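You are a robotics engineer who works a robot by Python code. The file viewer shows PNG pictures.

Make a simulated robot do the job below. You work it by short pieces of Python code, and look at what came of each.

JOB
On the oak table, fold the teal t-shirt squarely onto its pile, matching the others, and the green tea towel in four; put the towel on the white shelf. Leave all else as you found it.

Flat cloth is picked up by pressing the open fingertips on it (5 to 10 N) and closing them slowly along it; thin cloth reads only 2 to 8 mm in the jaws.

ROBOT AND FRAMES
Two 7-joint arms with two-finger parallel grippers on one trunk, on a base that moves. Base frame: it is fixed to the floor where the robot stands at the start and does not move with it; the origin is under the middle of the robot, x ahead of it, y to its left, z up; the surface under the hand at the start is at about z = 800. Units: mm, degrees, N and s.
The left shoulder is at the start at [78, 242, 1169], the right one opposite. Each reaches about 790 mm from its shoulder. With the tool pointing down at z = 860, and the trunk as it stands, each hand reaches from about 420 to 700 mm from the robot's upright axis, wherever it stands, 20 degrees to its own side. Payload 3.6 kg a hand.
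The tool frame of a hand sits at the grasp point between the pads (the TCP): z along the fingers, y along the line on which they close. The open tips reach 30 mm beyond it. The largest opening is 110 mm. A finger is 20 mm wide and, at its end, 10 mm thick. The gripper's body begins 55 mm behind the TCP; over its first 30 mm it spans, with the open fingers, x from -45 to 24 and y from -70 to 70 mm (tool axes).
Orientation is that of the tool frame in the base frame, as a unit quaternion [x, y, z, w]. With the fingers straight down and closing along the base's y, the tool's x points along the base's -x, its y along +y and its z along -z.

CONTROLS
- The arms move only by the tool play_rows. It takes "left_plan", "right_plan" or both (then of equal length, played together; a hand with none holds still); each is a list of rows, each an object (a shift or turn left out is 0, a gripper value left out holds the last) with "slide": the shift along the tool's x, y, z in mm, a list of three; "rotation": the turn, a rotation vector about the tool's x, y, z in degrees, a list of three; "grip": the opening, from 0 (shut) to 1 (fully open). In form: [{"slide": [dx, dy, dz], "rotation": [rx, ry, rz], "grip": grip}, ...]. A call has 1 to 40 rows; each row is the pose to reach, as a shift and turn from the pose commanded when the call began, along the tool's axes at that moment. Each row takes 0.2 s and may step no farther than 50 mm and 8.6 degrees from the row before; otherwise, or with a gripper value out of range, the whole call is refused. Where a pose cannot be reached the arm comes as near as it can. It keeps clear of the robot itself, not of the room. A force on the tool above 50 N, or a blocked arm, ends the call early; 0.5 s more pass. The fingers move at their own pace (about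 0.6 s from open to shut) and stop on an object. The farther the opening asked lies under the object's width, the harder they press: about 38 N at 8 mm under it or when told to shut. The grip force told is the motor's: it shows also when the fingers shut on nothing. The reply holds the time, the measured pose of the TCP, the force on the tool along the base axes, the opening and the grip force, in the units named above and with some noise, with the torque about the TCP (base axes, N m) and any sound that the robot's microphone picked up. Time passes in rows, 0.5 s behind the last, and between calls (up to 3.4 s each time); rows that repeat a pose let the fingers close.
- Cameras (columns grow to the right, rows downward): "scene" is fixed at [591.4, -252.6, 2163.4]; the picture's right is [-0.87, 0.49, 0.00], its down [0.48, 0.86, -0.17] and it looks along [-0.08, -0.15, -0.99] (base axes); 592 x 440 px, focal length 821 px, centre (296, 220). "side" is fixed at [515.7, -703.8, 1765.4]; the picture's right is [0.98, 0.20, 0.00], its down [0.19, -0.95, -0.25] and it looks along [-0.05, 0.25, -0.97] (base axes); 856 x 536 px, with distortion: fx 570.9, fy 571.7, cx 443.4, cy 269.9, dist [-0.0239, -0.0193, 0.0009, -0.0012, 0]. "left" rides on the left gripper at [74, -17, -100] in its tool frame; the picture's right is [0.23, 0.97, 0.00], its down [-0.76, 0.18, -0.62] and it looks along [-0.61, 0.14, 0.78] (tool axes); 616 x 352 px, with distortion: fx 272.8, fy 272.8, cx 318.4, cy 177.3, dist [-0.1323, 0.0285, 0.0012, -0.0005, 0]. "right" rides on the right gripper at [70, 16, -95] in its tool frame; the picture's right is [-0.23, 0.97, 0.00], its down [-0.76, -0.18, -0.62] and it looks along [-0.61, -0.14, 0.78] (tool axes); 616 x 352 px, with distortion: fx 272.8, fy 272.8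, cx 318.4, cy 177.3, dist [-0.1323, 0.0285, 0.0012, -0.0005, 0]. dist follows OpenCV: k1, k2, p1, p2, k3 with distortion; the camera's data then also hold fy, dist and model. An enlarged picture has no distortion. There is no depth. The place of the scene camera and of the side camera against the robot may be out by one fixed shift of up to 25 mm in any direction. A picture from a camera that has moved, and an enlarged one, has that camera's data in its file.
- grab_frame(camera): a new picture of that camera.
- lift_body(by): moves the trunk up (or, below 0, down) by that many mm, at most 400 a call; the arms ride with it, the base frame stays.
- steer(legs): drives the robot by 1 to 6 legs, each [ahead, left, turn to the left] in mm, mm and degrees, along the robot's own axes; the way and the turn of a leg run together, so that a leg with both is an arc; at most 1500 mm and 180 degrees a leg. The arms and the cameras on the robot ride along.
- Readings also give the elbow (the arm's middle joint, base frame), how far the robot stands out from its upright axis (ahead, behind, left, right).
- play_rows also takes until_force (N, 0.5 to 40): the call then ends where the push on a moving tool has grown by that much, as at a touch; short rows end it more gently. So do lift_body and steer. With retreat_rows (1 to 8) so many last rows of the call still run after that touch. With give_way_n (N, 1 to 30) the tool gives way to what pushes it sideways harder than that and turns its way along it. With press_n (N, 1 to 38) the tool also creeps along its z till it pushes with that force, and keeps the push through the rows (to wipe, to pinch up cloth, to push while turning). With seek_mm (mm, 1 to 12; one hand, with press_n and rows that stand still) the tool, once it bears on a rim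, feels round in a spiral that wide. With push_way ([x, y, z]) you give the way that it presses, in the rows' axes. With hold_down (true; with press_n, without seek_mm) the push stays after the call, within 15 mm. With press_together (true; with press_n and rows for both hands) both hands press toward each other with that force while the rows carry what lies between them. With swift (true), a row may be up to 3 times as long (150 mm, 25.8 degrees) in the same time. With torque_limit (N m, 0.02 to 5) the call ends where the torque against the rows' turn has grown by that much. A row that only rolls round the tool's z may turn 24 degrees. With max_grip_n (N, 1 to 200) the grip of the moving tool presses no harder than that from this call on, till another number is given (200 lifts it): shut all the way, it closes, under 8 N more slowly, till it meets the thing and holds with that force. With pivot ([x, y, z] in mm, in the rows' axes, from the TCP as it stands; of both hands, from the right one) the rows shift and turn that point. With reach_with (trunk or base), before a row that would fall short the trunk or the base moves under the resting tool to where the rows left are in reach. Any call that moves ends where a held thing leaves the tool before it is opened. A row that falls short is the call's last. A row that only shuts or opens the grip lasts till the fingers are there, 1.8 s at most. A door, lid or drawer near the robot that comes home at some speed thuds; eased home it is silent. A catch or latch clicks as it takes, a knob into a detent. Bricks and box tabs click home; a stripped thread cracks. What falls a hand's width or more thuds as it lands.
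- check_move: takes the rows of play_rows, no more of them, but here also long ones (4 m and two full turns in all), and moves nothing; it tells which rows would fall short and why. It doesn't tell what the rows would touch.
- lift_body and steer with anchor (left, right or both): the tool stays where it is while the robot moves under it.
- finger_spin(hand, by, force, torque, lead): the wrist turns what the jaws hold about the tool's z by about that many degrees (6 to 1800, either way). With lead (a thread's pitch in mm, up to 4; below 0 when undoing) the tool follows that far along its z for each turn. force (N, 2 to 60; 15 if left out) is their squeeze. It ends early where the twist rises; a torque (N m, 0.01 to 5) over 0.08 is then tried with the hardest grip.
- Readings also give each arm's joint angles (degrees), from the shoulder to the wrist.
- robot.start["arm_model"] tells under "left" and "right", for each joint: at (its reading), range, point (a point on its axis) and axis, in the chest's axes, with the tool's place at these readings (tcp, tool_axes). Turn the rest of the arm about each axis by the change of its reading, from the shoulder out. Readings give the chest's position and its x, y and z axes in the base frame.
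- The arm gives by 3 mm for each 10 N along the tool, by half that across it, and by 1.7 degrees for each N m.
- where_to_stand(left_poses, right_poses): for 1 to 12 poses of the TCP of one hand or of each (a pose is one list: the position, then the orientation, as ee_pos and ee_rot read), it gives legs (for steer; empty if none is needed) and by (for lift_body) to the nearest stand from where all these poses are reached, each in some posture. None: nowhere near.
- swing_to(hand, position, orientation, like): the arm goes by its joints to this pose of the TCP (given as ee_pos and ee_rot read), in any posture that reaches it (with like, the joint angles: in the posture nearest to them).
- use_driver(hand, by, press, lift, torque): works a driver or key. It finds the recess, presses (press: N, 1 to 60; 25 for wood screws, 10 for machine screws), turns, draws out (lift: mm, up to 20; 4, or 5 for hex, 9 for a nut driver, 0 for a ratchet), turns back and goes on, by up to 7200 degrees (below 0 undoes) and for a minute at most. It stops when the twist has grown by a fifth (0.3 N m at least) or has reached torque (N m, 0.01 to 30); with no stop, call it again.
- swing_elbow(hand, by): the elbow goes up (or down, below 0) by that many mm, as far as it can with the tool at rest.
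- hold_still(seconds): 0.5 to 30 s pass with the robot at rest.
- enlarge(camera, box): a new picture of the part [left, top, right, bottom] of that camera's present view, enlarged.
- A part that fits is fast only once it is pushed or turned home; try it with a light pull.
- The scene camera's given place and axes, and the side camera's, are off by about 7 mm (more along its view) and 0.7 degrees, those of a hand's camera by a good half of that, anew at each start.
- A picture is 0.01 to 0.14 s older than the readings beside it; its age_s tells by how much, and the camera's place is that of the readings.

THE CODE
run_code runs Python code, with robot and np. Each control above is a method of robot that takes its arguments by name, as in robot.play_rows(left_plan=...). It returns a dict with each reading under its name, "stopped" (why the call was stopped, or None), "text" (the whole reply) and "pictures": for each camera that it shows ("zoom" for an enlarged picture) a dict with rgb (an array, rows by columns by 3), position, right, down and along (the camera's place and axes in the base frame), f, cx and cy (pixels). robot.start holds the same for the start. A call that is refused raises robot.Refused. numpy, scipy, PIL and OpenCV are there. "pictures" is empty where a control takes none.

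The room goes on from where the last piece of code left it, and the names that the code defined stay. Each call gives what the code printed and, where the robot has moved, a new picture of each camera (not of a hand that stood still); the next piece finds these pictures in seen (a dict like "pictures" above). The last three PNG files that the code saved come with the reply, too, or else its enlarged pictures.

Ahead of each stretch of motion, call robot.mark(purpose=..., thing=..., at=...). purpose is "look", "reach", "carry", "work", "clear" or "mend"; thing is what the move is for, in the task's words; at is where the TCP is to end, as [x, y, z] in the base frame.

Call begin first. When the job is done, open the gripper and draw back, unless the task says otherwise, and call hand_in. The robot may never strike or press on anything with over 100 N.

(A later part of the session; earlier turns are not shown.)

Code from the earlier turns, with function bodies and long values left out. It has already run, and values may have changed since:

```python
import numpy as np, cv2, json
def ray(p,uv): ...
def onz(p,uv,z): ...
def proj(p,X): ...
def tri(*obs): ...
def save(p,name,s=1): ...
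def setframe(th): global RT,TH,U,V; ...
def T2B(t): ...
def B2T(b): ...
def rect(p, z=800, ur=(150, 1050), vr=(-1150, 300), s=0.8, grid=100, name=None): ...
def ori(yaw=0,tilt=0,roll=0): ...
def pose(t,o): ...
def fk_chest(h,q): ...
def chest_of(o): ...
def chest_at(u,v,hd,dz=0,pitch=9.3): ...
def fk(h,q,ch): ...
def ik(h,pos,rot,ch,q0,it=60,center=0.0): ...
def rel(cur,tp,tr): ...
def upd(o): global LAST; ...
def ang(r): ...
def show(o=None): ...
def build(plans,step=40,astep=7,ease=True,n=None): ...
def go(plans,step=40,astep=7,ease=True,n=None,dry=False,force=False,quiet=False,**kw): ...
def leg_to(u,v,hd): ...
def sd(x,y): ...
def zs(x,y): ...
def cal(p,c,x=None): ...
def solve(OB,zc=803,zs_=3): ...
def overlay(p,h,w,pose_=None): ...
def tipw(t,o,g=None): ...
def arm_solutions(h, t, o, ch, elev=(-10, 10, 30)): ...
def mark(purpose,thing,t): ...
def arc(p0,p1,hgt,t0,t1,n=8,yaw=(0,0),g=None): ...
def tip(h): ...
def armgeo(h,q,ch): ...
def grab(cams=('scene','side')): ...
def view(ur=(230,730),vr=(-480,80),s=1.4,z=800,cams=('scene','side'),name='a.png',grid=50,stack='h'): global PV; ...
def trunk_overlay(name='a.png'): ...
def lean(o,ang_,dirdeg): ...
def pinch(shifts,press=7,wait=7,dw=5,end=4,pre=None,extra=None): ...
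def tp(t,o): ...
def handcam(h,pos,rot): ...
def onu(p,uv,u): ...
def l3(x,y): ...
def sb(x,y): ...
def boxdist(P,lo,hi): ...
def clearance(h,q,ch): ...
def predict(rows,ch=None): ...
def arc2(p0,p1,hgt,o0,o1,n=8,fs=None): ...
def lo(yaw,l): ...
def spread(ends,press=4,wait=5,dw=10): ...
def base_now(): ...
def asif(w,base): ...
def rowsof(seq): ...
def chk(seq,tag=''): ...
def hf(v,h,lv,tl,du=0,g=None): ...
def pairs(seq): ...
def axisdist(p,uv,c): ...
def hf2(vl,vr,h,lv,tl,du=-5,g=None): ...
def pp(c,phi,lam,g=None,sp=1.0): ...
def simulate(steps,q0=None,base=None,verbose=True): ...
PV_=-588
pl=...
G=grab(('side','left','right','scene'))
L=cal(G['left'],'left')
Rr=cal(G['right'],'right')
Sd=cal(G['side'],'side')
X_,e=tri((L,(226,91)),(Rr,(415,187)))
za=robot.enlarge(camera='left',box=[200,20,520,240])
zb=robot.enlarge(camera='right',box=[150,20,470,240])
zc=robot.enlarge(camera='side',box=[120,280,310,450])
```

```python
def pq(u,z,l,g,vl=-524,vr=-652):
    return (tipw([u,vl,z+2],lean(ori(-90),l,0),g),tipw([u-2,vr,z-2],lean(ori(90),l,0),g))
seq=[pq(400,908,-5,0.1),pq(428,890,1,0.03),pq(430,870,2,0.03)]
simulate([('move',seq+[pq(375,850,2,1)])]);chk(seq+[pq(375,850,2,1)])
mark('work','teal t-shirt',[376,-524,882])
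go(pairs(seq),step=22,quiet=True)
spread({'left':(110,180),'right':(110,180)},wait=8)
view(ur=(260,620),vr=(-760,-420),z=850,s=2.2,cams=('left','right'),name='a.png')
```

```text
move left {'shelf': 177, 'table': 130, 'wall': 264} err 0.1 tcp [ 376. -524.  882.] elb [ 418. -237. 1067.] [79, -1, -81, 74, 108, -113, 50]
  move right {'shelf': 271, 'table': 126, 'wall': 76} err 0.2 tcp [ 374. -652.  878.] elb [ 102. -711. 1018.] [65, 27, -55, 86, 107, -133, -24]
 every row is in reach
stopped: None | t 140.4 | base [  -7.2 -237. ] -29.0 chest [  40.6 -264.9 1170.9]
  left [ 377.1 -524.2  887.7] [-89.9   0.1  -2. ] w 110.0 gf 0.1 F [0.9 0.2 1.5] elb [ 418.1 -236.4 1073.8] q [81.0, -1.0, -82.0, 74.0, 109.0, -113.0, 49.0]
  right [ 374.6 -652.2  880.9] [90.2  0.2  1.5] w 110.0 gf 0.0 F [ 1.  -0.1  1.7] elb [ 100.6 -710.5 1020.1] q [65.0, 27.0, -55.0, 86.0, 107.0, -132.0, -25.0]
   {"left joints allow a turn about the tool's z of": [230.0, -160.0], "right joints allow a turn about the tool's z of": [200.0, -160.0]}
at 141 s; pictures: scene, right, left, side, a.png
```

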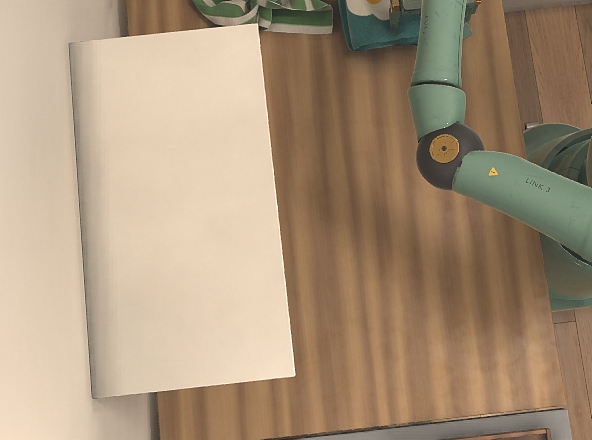

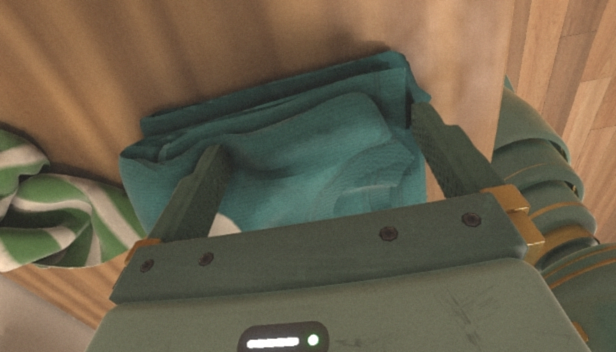

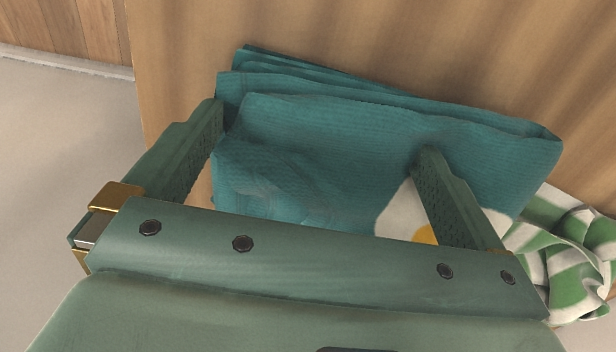

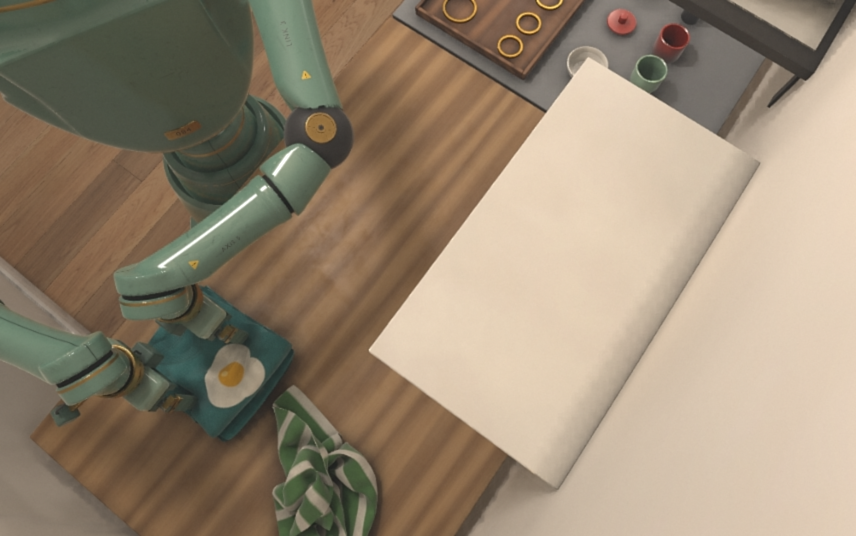

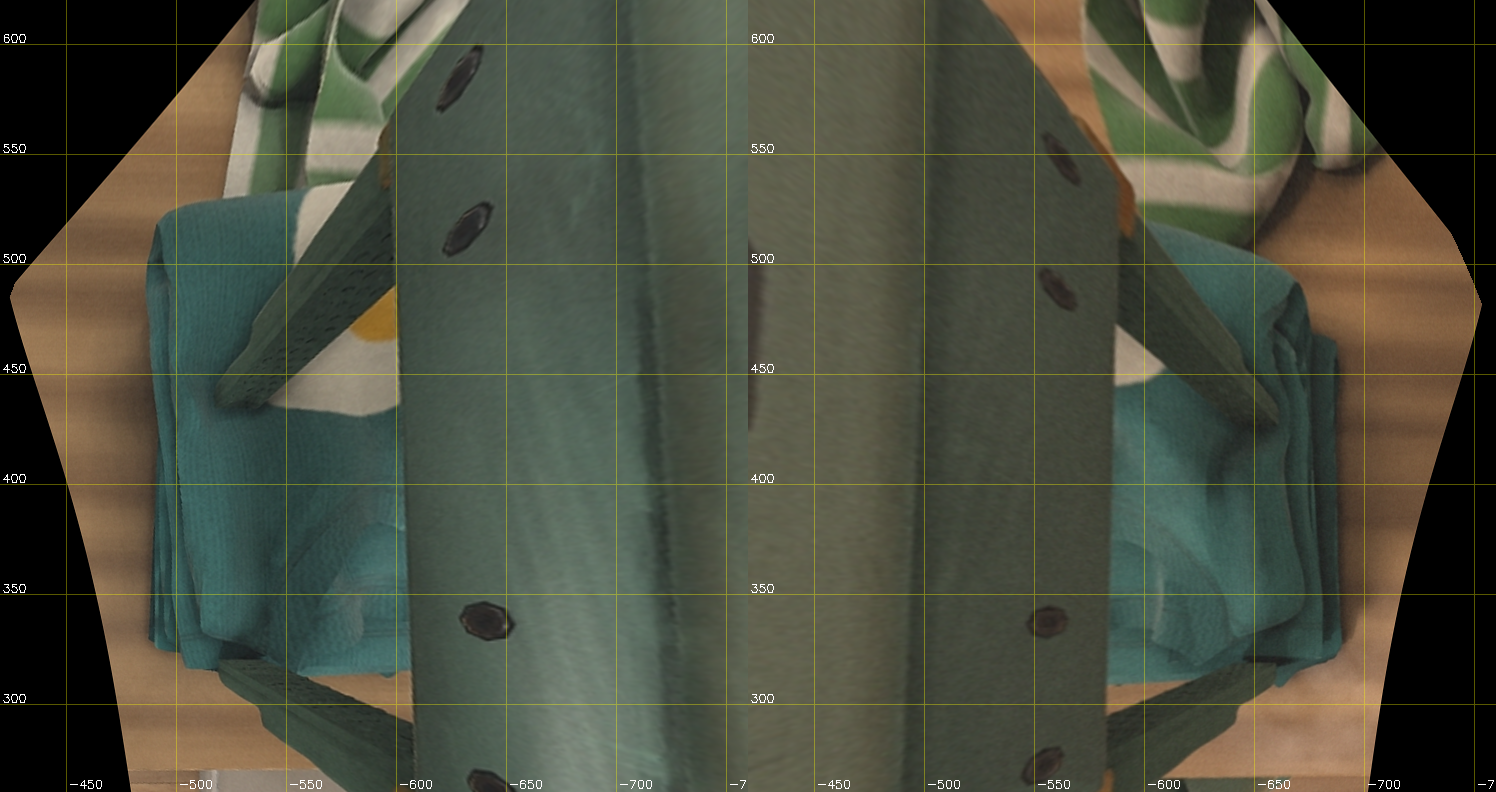

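```python
seq=[(tipw([377,-520,885],ori(-90),1),tipw([378,-652,880],ori(90),1)),
     (tipw([380,-420,950],ori(-65),1),tipw([430,-635,945],ori(55,5),1)),
     (tipw([400,-270,990],ori(-40),1),tipw([515,-610,965],ori(0,15),1))]
simulate([('move',seq)]);ok=chk(seq)
if ok:
    mark('reach','green tea towel',[507,-610,995])
    go(pairs(seq),astep=8)
    G=grab(('side','left','right','scene'));GT=G
    zt=robot.enlarge(camera='right',box=[140,0,500,230])['pictures']['zoom'];save(zt,'a.png',2)
    zp=robot.enlarge(camera='side',box=[120,270,320,450])['pictures']['zoom'];rect(cal(zp,'side'),z=850,ur=(250,560),vr=(-740,-440),s=3,grid=50,name='b.png')
```

```text
move left {'shelf': 119, 'table': 165, 'wall': 268} err 0 tcp [ 400. -270. 1020.] elb [ 482.    7. 1194.] [105, 47, -88, 130, 135, -113, 109]
  move right {'shelf': 179, 'table': 160, 'wall': 91} err 0.5 tcp [ 507. -610.  994.] elb [ 185. -675. 1105.] [85, 14, -62, 68, 100, -113, 55]
 every row is in reach
stopped: None | t 144.6 | base [  -7.3 -237.2] -29.0 chest [  40.6 -264.8 1171.2]
  left [ 400.6 -270.  1019.3] [-40.1  -0.3  -0. ] w 110.0 gf 0.1 F [-0.3 -0.1  0. ] elb [ 478.     8.1 1197.1] q [106.0, 47.0, -89.0, 129.0, 134.0, -112.0, 108.0]
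  right [ 508.2 -609.3  992.7] [-0.3 14.7 -0.2] w 110.0 gf 0.1 F [-0.5 -0.4  0. ] elb [ 185.1 -671.9 1110.2] q [86.0, 13.0, -63.0, 67.0, 100.0, -112.0, 55.0]
   {"left joints allow a turn about the tool's z of": [310.0, -100.0], "right joints allow a turn about the tool's z of": [120.0, -220.0]}
at 145 s; pictures: scene, right, left, side, a.png, b.png
```

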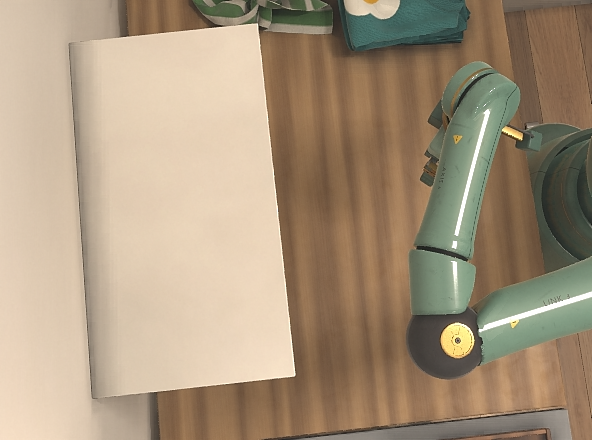

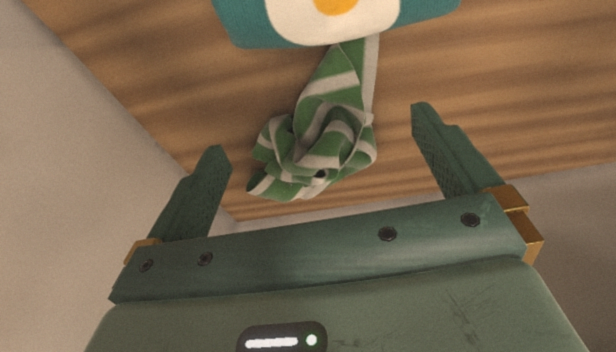

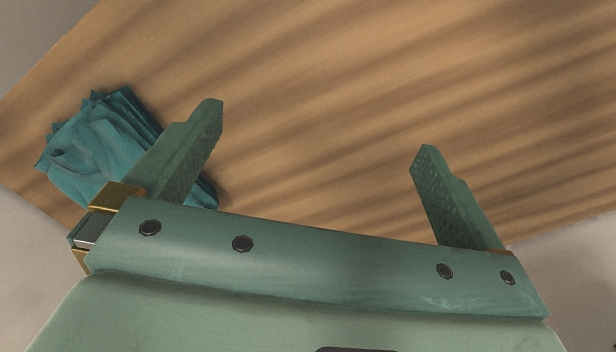

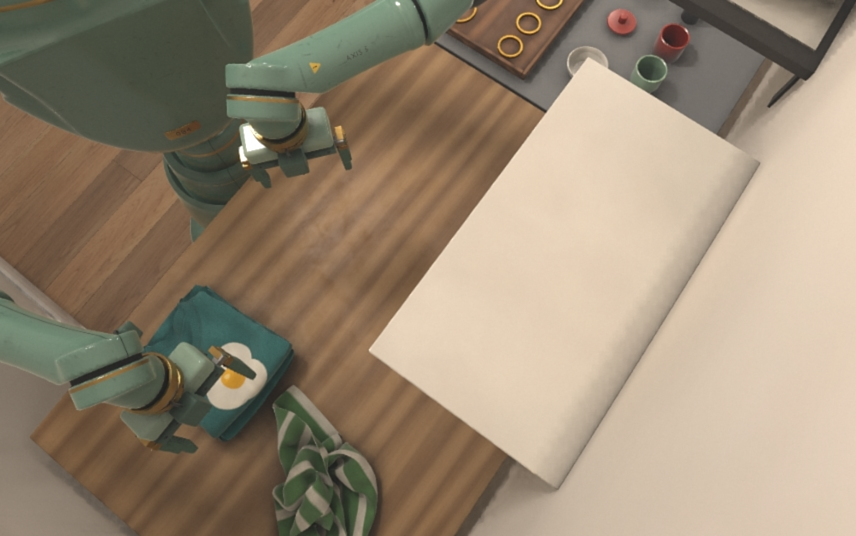

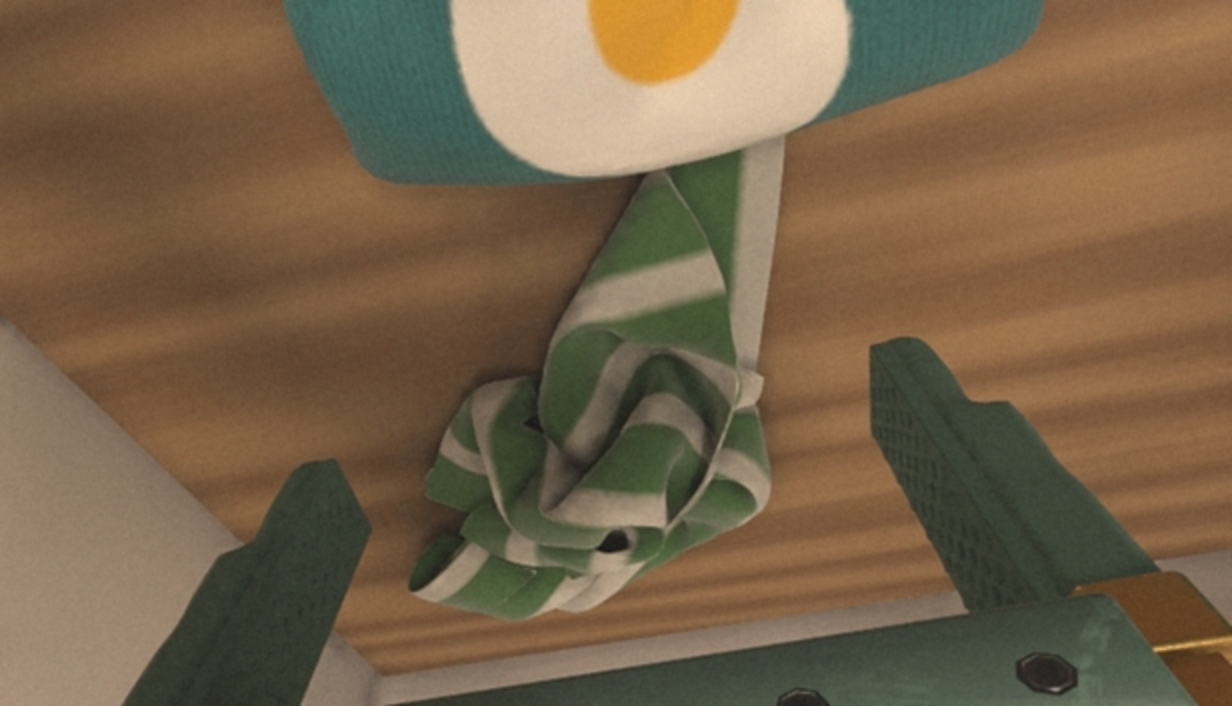

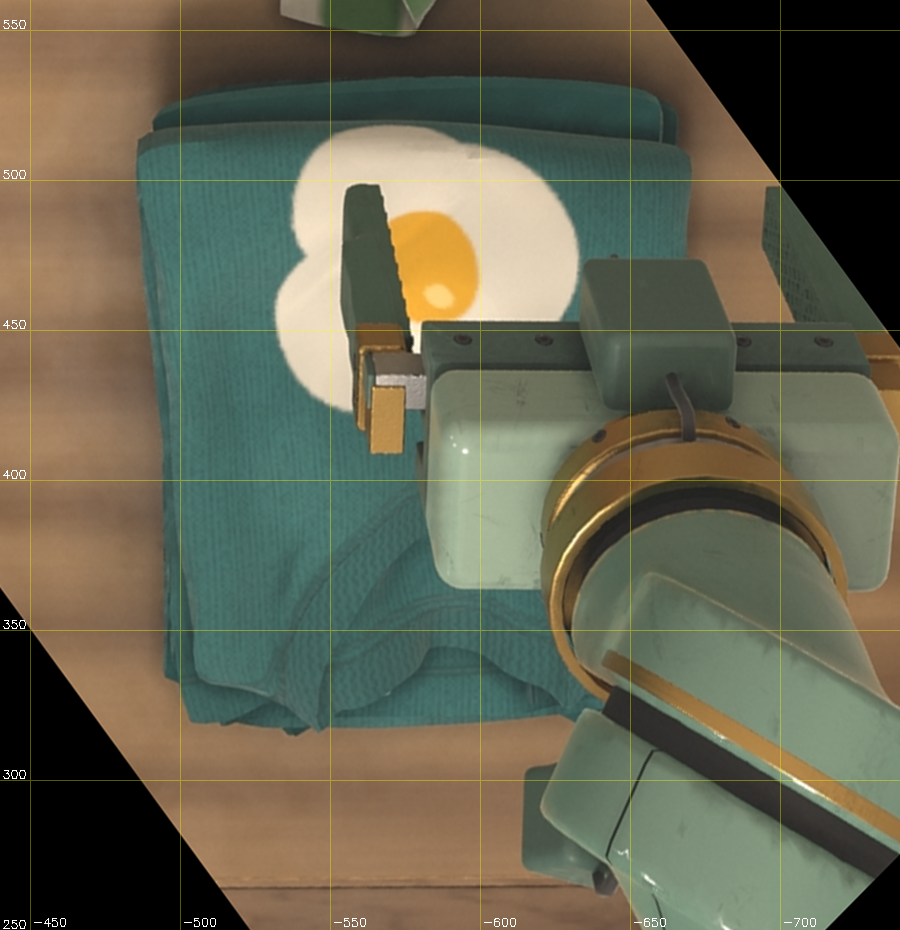

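```python
zl=robot.enlarge(camera='left',box=[10,60,250,240])['pictures']['zoom'];save(zl,'a.png',2)
zs_=robot.enlarge(camera='scene',box=[320,0,490,90])['pictures']['zoom'];save(zs_,'b.png',2)
L=cal(G['left'],'left');Rr=cal(G['right'],'right');Sd=cal(G['side'],'side');Sc=cal(G['scene'],'scene')
X_,e=tri((Rr,(336,-2)),(Sd,(233,377)),(Sc,(372,-8)));print(B2T(X_),e)
```

```text
[ 476.3 -577.2  870.7] [4.3, 0.9, 5.1]
at 145 s; pictures: a.png, b.png
```

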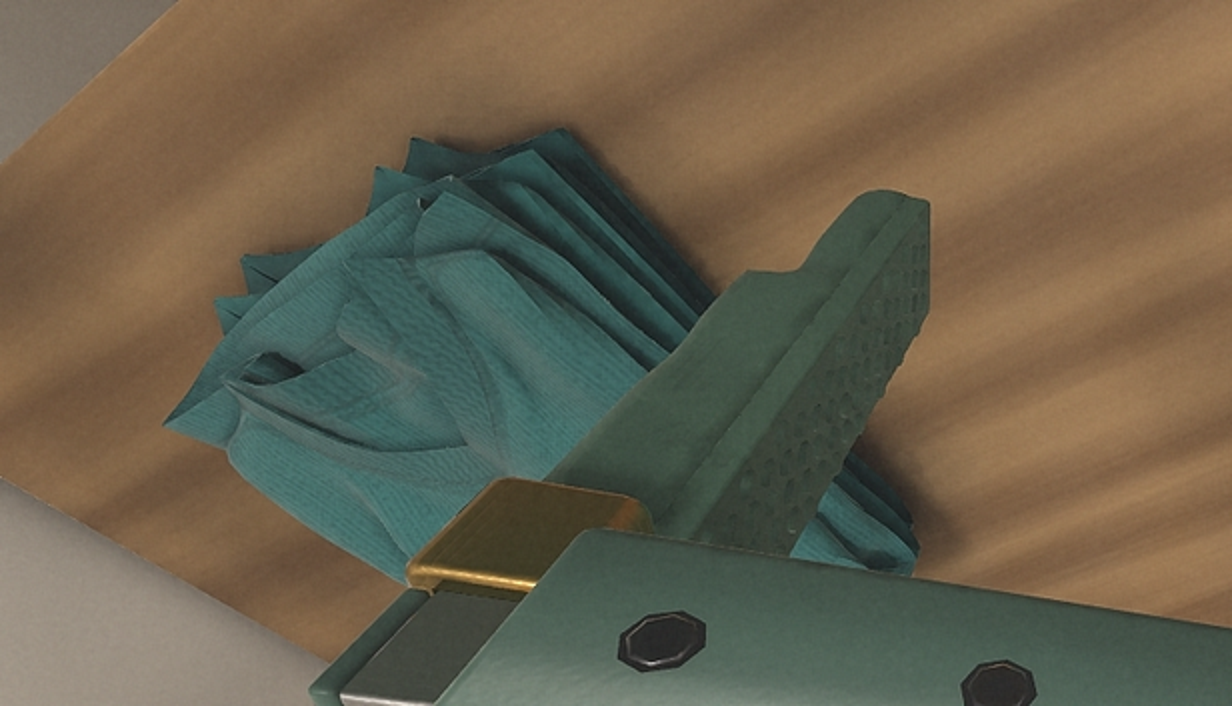

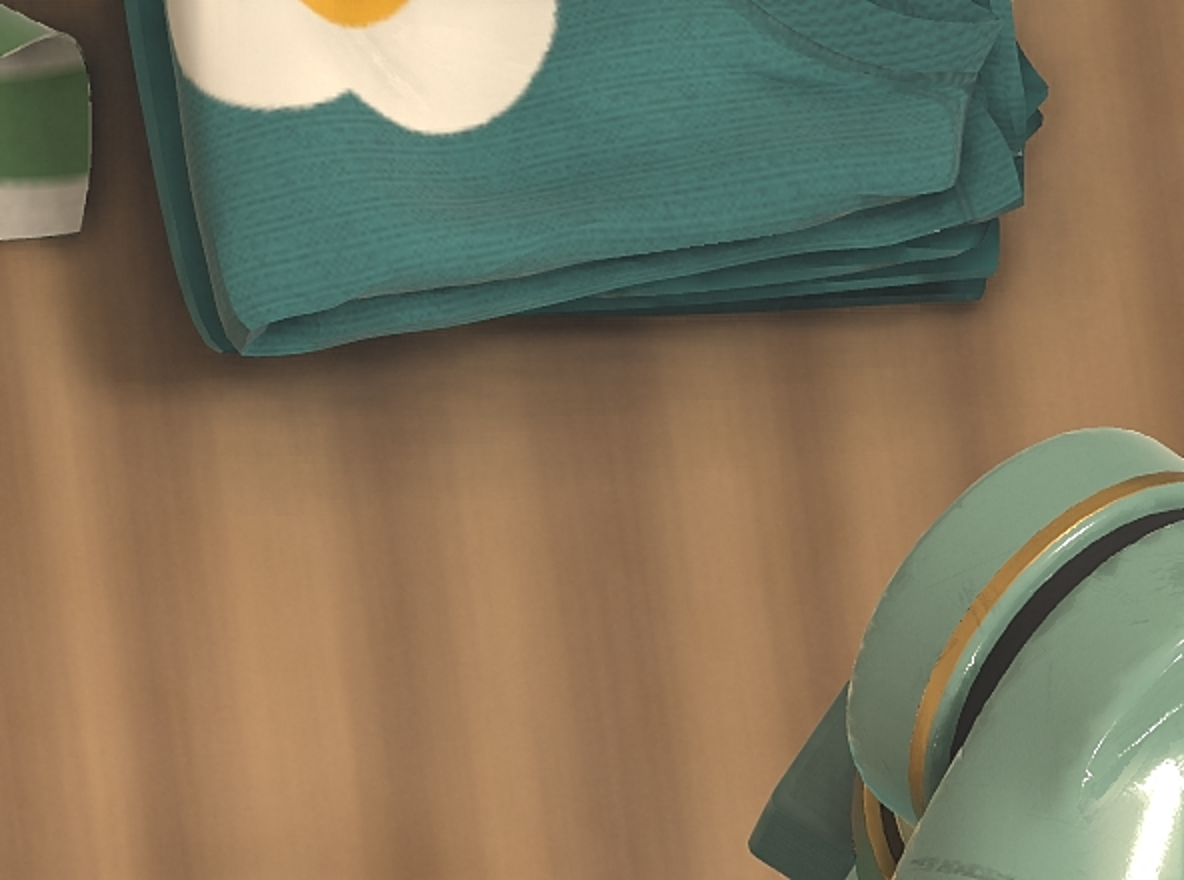

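```python
mark('reach','green tea towel',[572,-549,850])
o=upd(robot.steer(legs=[leg_to(10,-195,0)],anchor='right'));show(o)
g=32/110
pl={'right':[tipw([560,-570,925],ori(45,6),0.6),tipw([574,-551,880],ori(85),g),tipw([574,-549,822],ori(90),g)]}
rows=go(pl,dry=True,astep=8);predict(rows)
```

```text
stopped: None | t 149.1 | base [   5.7 -193.6] -0.6 chest [  65.2 -196.4 1170.9]
  left [ 384.9  -30.3 1019.8] [-11.9  -0.4   0. ] w 110.0 gf 0.0 F [-0.5 -0.2  0.3] elb [ 321.5  251.6 1196.8] q [106.0, 47.0, -89.0, 129.0, 135.0, -112.0, 108.0]
  right [ 502.7 -617.1  992.2] [-0.5 14.8 -0.3] w 110.0 gf 0.1 F [ 0.1 -0.3 -0.4] elb [ 191.7 -728.  1125.9] q [71.0, 72.0, -54.0, 105.0, 110.0, -107.0, 63.0]
check: 14 rows; every row is in reach
right min clearance (mm,row) {'shelf': (104, 12), 'table': (102, 14), 'wall': (84, 1)} end elbow [ 294.9 -626.3 1036.8] q [64.0, 41.0, -51.0, 72.0, 99.0, -115.0, -31.0] err 0.3
at 149 s; pictures: scene, right, left, side
```

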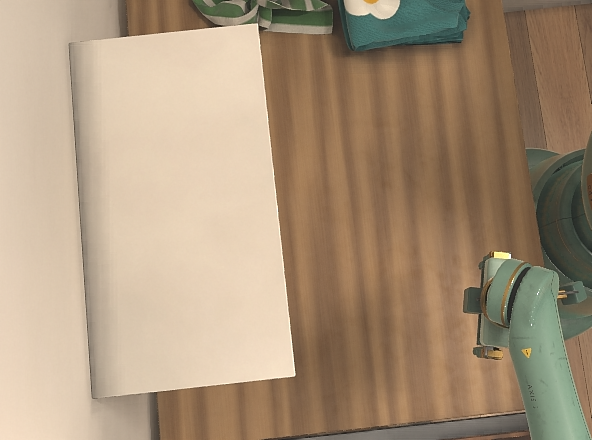

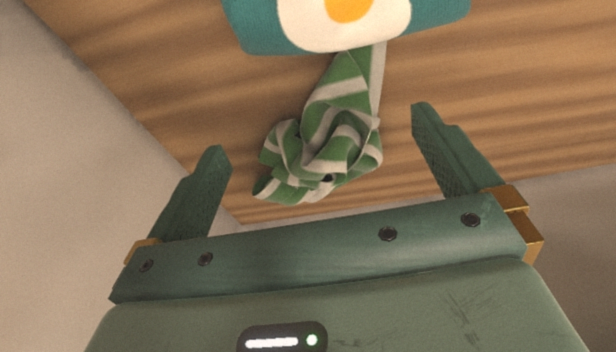

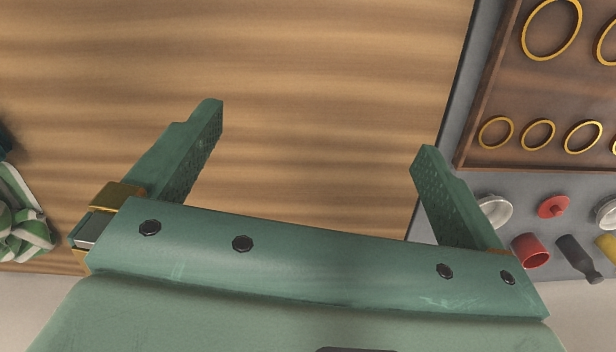

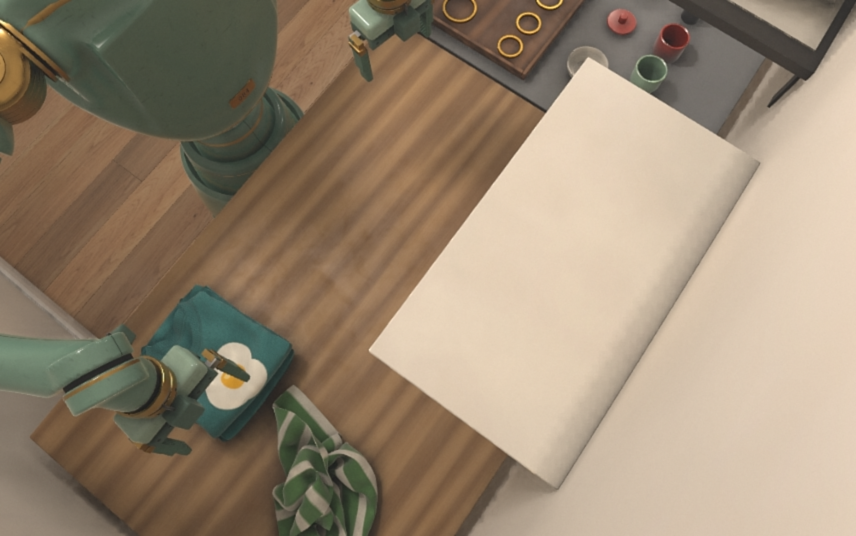

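```python
go(pl,astep=8)
view(ur=(500,700),vr=(-660,-460),z=800,s=3.6,cams=('right','side'),grid=25)
```

```text
stopped: None | t 152.4 | base [   5.8 -193.7] -0.6 chest [  65.4 -195.9 1170.9]
  left [ 385.1  -30.  1019.7] [-11.9  -0.3   0. ] w 110.0 gf 0.0 F [-0.3  0.1  0.1] elb [ 321.5  251.6 1196.8] q [106.0, 47.0, -89.0, 129.0, 135.0, -112.0, 108.0]
  right [ 574.7 -548.   851.8] [90.  -0.1 -0.1] w 31.9 gf 0.0 F [-0.   0.1  0.2] elb [ 295.6 -627.1 1039. ] q [65.0, 41.0, -53.0, 72.0, 99.0, -114.0, -31.0]
   {"right joints allow a turn about the tool's z of": [200.0, -140.0]}
at 152 s; pictures: scene, right, side, a.png
```

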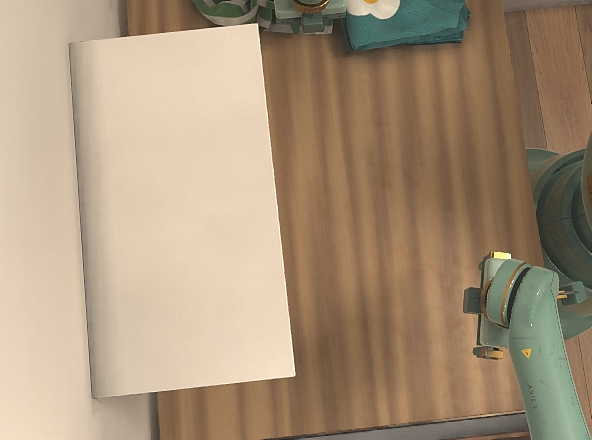

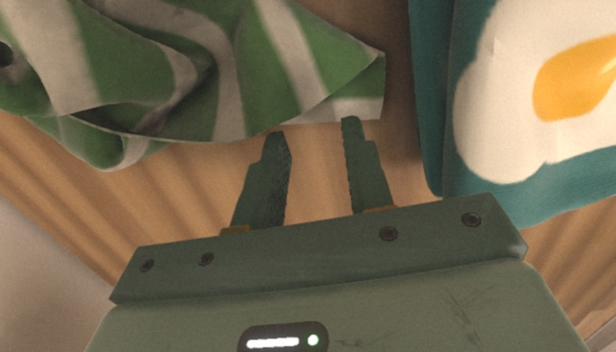

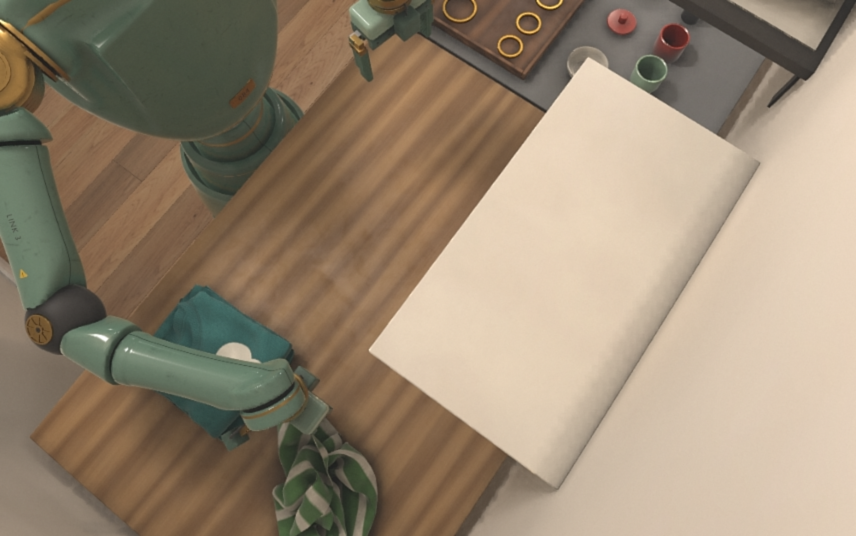

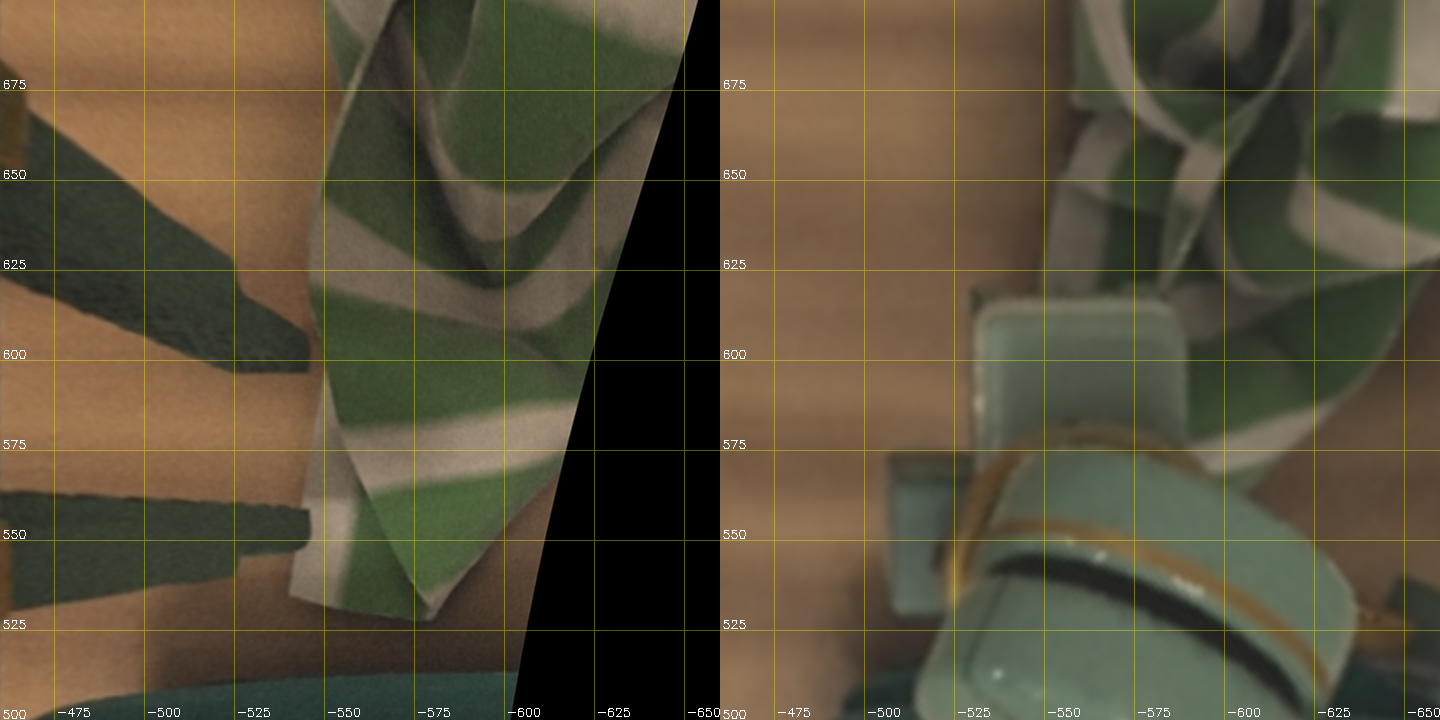

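```python
go({'right':[tipw([564,-555,810],ori(83))]},step=15,quiet=True)
o=pinch({'right':[13,-1.6,0]},press=7,wait=6)
zb=robot.enlarge(camera='right',box=[200,40,440,210])
```

```text
stopped: None | t 156.4 | base [   5.8 -193.7] -0.6 chest [  64.7 -195.6 1170.8]
  left [ 384.5  -29.7 1019.7] [-11.9  -0.3   0. ] w 110.0 gf 0.0 F [-0.3 -0.   0.2] elb [ 321.5  251.6 1196.8] q [106.0, 47.0, -89.0, 129.0, 135.0, -112.0, 108.0]
  right [ 576.6 -557.6  829.6] [83.   0.3  0.2] w 1.9 gf 38.0 F [-1.3  0.1  6.9] elb [ 294.9 -622.9 1032.1] q [63.0, 40.0, -52.0, 68.0, 96.0, -110.0, -30.0]
   {'left_mean force': [-0.18, 0.07, 0.33], 'right_mean force': [-1.02, 0.82, 6.32], "right joints allow a turn about the tool's z of": [200.0, -140.0]}
at 156 s; pictures: scene, right, side, 350_zoom.png
```

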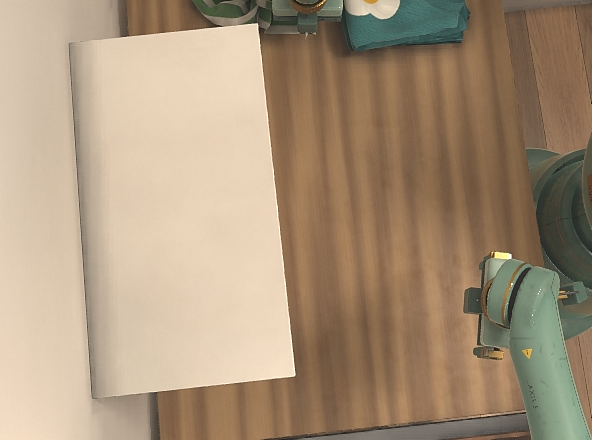

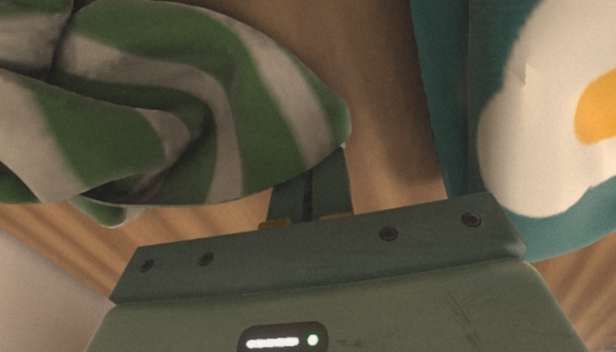

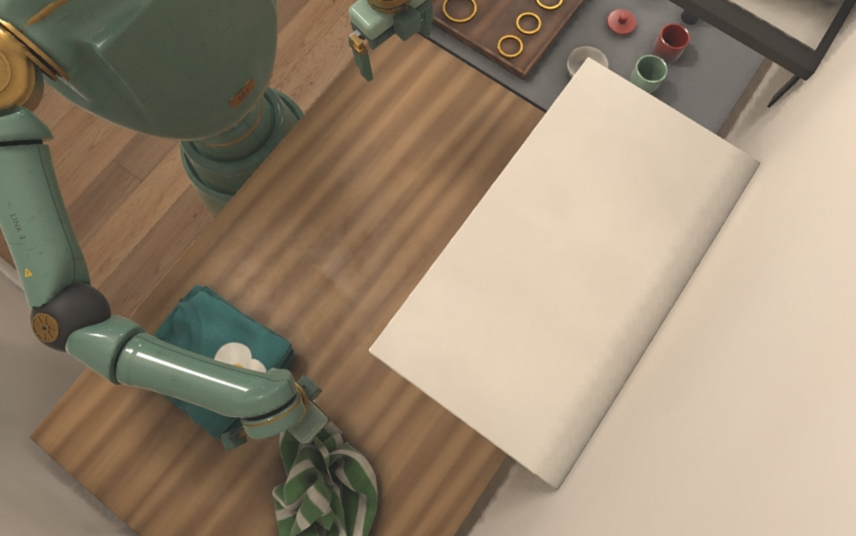

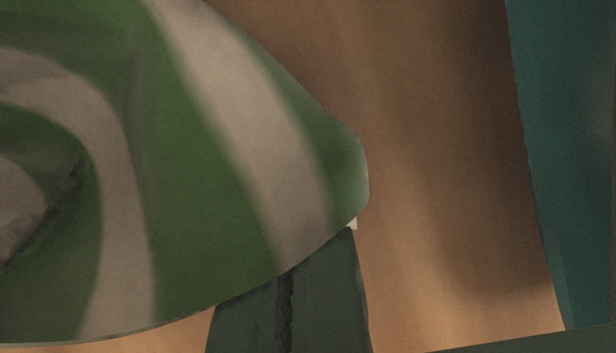

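```python
seq=[(tipw([385,-30,990],ori(-12),1),tipw([582,-545,835],lean(ori(83),2,180))),
     (tipw([382,-20,1000],ori(-20,8),0.9),tipw([592,-450,880],lean(ori(85),12,180))),
     (tipw([380,-5,1015],ori(-30,18),0.8),tipw([580,-330,950],lean(ori(88),28,180))),
     (tipw([385,0,1035],ori(-42,30),0.7),tipw([535,-260,1130],lean(ori(90),50,180))),
     (tipw([395,-5,1060],ori(-52,40),0.6),tipw([500,-240,1380],lean(ori(90),68,180)))]
simulate([('move',seq)]);ok=chk(seq)
```

```text
move left {'shelf': 201, 'table': 270, 'wall': 451} err 10.5 tcp [ 385.   11. 1084.] elb [ 170.  349. 1159.] [81, 80, -54, 144, 115, -76, 35]
  move right {'shelf': 70, 'table': 113, 'wall': 184} err 0 tcp [ 472. -240. 1391.] elb [ 346. -491. 1326.] [127, 14, -60, 104, 115, -149, 43]
 left hand would fall short: row 4, 5 (row 4: joint 4 at its end (1 is at the shoulder); short by 20.0 mm and 17.0 degrees; the last pose is in reach with the trunk moved by 50.0 mm; with reach_with the robot looks for a place from which the rows are in reach)
at 156 s; pictures: scene, side
```

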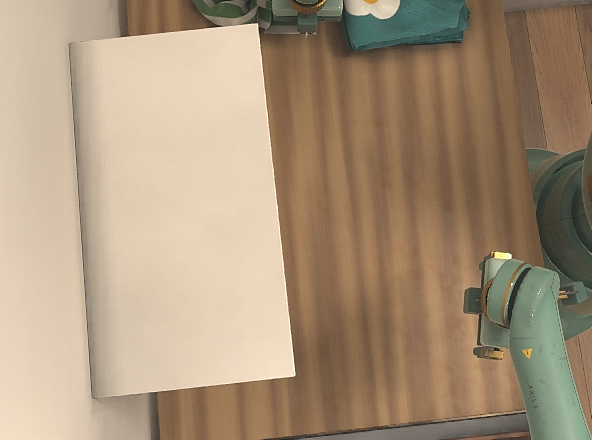

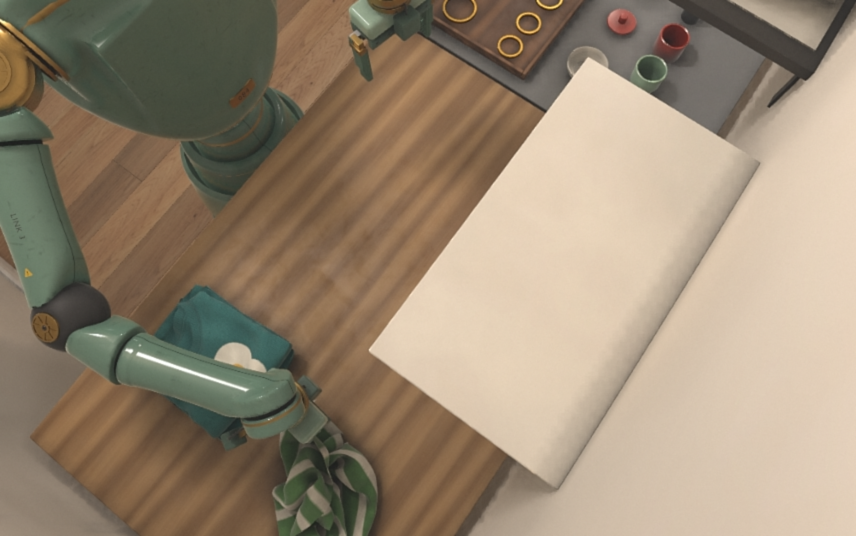

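```python
seq=[(tipw([388,-30,990],ori(-14),1),tipw([582,-545,835],lean(ori(83),2,180))),
     (tipw([410,-20,1000],ori(-30,8),0.9),tipw([592,-450,880],lean(ori(85),12,180))),
     (tipw([440,-5,1015],ori(-50,18),0.8),tipw([580,-330,950],lean(ori(88),28,180))),
     (tipw([465,5,1035],ori(-70,30),0.7),tipw([530,-265,1130],lean(ori(90),50,180))),
     (tipw([480,5,1060],ori(-86,42),0.6),tipw([490,-255,1380],lean(ori(90),68,180)))]
simulate([('move',seq)]);ok=chk(seq)
if ok:
    mark('work','green tea towel',[462,-255,1391])
    go(pairs(seq[:3]),step=28)
```

```text
move left {'shelf': 111, 'table': 270, 'wall': 361} err 0.1 tcp [ 479.   25. 1082.] elb [ 250.  310. 1122.] [77, 62, -51, 108, 143, -95, -12]
  move right {'shelf': 70, 'table': 113, 'wall': 184} err 0 tcp [ 462. -255. 1391.] elb [ 339. -507. 1331.] [129, 17, -60, 108, 118, -149, 44]
 every row is in reach
stopped: None | t 159.3 | base [   5.8 -193.7] -0.6 chest [  65.2 -195.9 1170.8]
  left [ 434.8    2.1 1043.4] [-50.1  18.    0.2] w 88.0 gf 0.1 F [-0.6 -0.1  0.2] elb [ 272.2  298.5 1154.9] q [92.0, 60.0, -70.0, 128.0, 123.0, -104.0, 52.0]
  right [ 564.8 -329.4  972.3] [ 88.2   0.8 -28.2] w 1.9 gf 37.8 F [-0.  -0.4 -0.3] elb [ 341.9 -571.4 1053.9] q [73.0, 29.0, -62.0, 106.0, 86.0, -119.0, 14.0]
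   {"left joints allow a turn about the tool's z of": [260.0, -130.0], "right joints allow a turn about the tool's z of": [160.0, -180.0]}
at 159 s; pictures: scene, right, left, side
```

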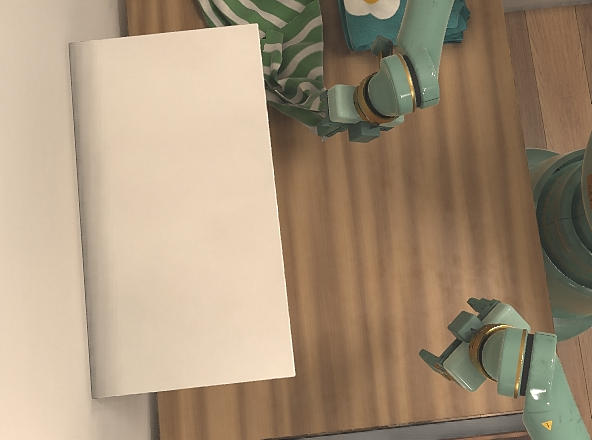

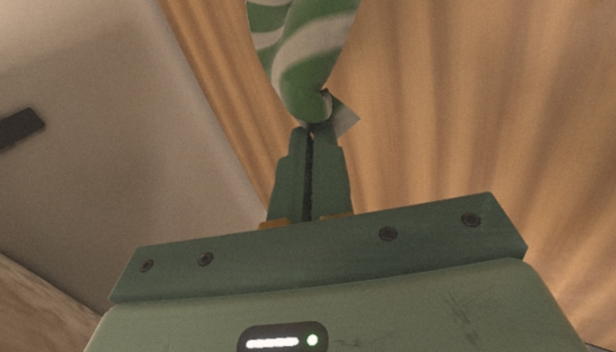

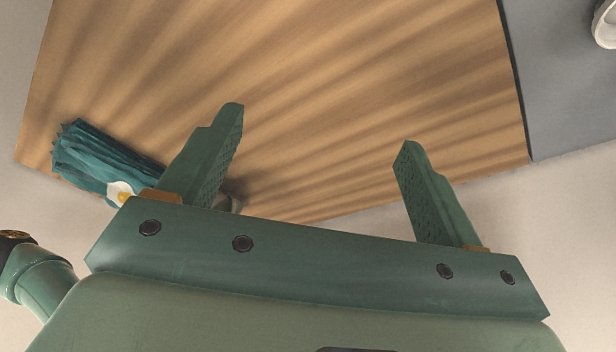

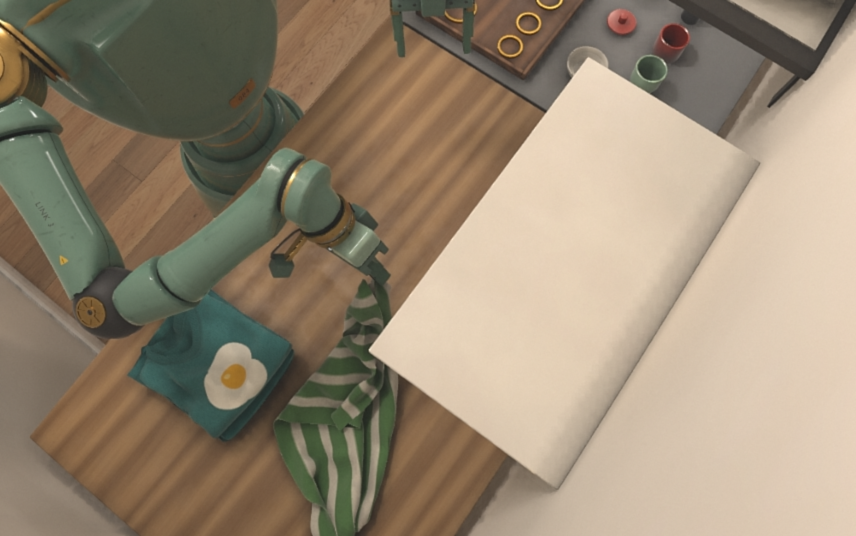

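```python
seq=[(tipw([455,10,1025],ori(-62,25),0.75),tipw([570,-255,1040],lean(ori(89),40,180))),
     (tipw([470,10,1045],ori(-76,34),0.7),tipw([530,-235,1200],lean(ori(90),56,180))),
     (tipw([480,5,1060],ori(-86,42),0.6),tipw([490,-255,1380],lean(ori(90),68,180)))]
go(pairs(seq),step=30)
G=grab(('side','left','right','scene'))
```

```text
stopped: None | t 163.4 | base [   5.8 -193.7] -0.6 chest [  65.5 -195.8 1170.3]
  left [ 478.5   24.5 1081.8] [-85.6  42.   -0.4] w 65.0 gf 0.2 F [-0.2  0.   0. ] elb [ 249.   311.2 1125.8] q [79.0, 63.0, -53.0, 108.0, 143.0, -94.0, -13.0]
  right [ 463.  -254.4 1391.1] [ 90.    0.  -67.8] w 1.8 gf 38.0 F [-0.3 -1.1  0.1] elb [ 325.6 -517.2 1346.8] q [133.0, 19.0, -65.0, 107.0, 116.0, -140.0, 40.0]
   {"left joints allow a turn about the tool's z of": [210.0, -200.0], "right joints allow a turn about the tool's z of": [140.0, -220.0]}
at 164 s; pictures: scene, right, left, side
```

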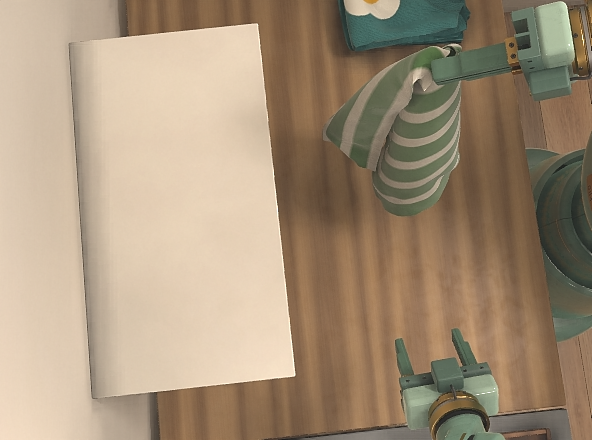

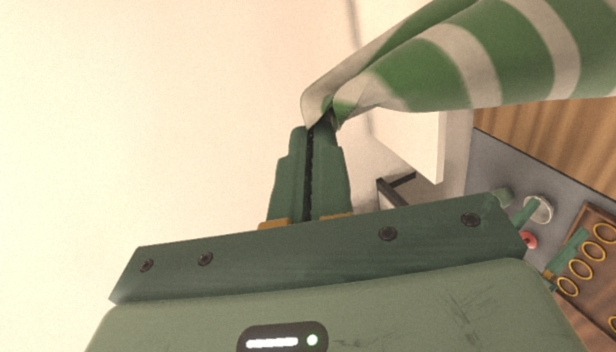

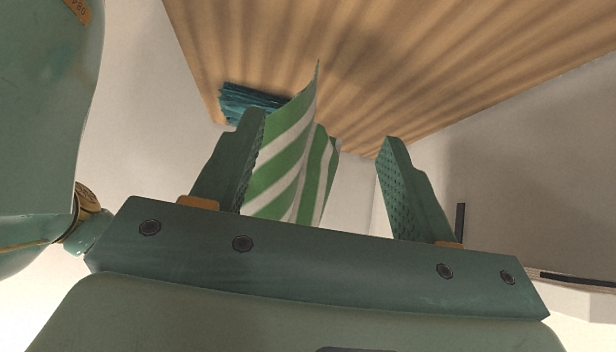

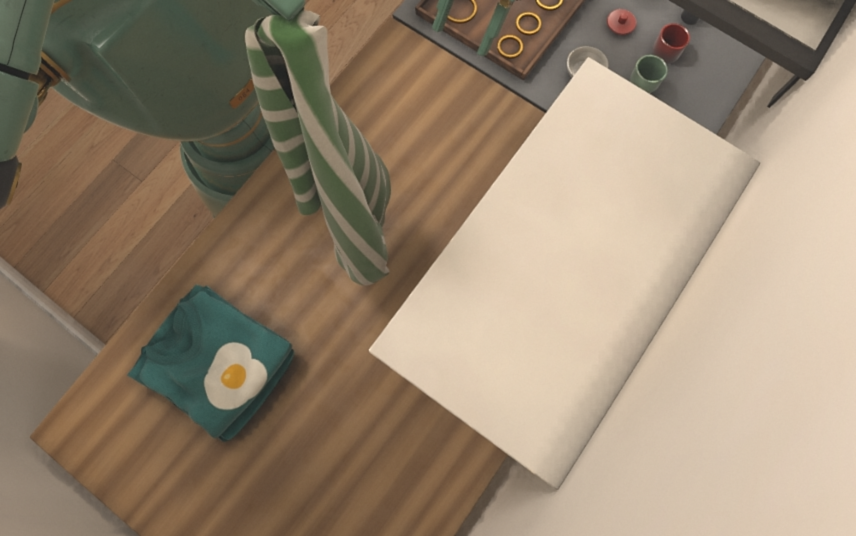

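```python
G=grab(('side','left','right','scene'))
ZA=robot.enlarge(camera='side',box=[200,0,440,300])['pictures']['zoom'];ZB=robot.enlarge(camera='scene',box=[300,30,490,230])['pictures']['zoom'];ZC=robot.enlarge(camera='left',box=[200,40,420,240])['pictures']['zoom']
save(ZA,'a.png',1.5);save(ZB,'b.png',2);save(ZC,'c.png',2)
```

```text
at 169 s; pictures: a.png, b.png, c.png
```

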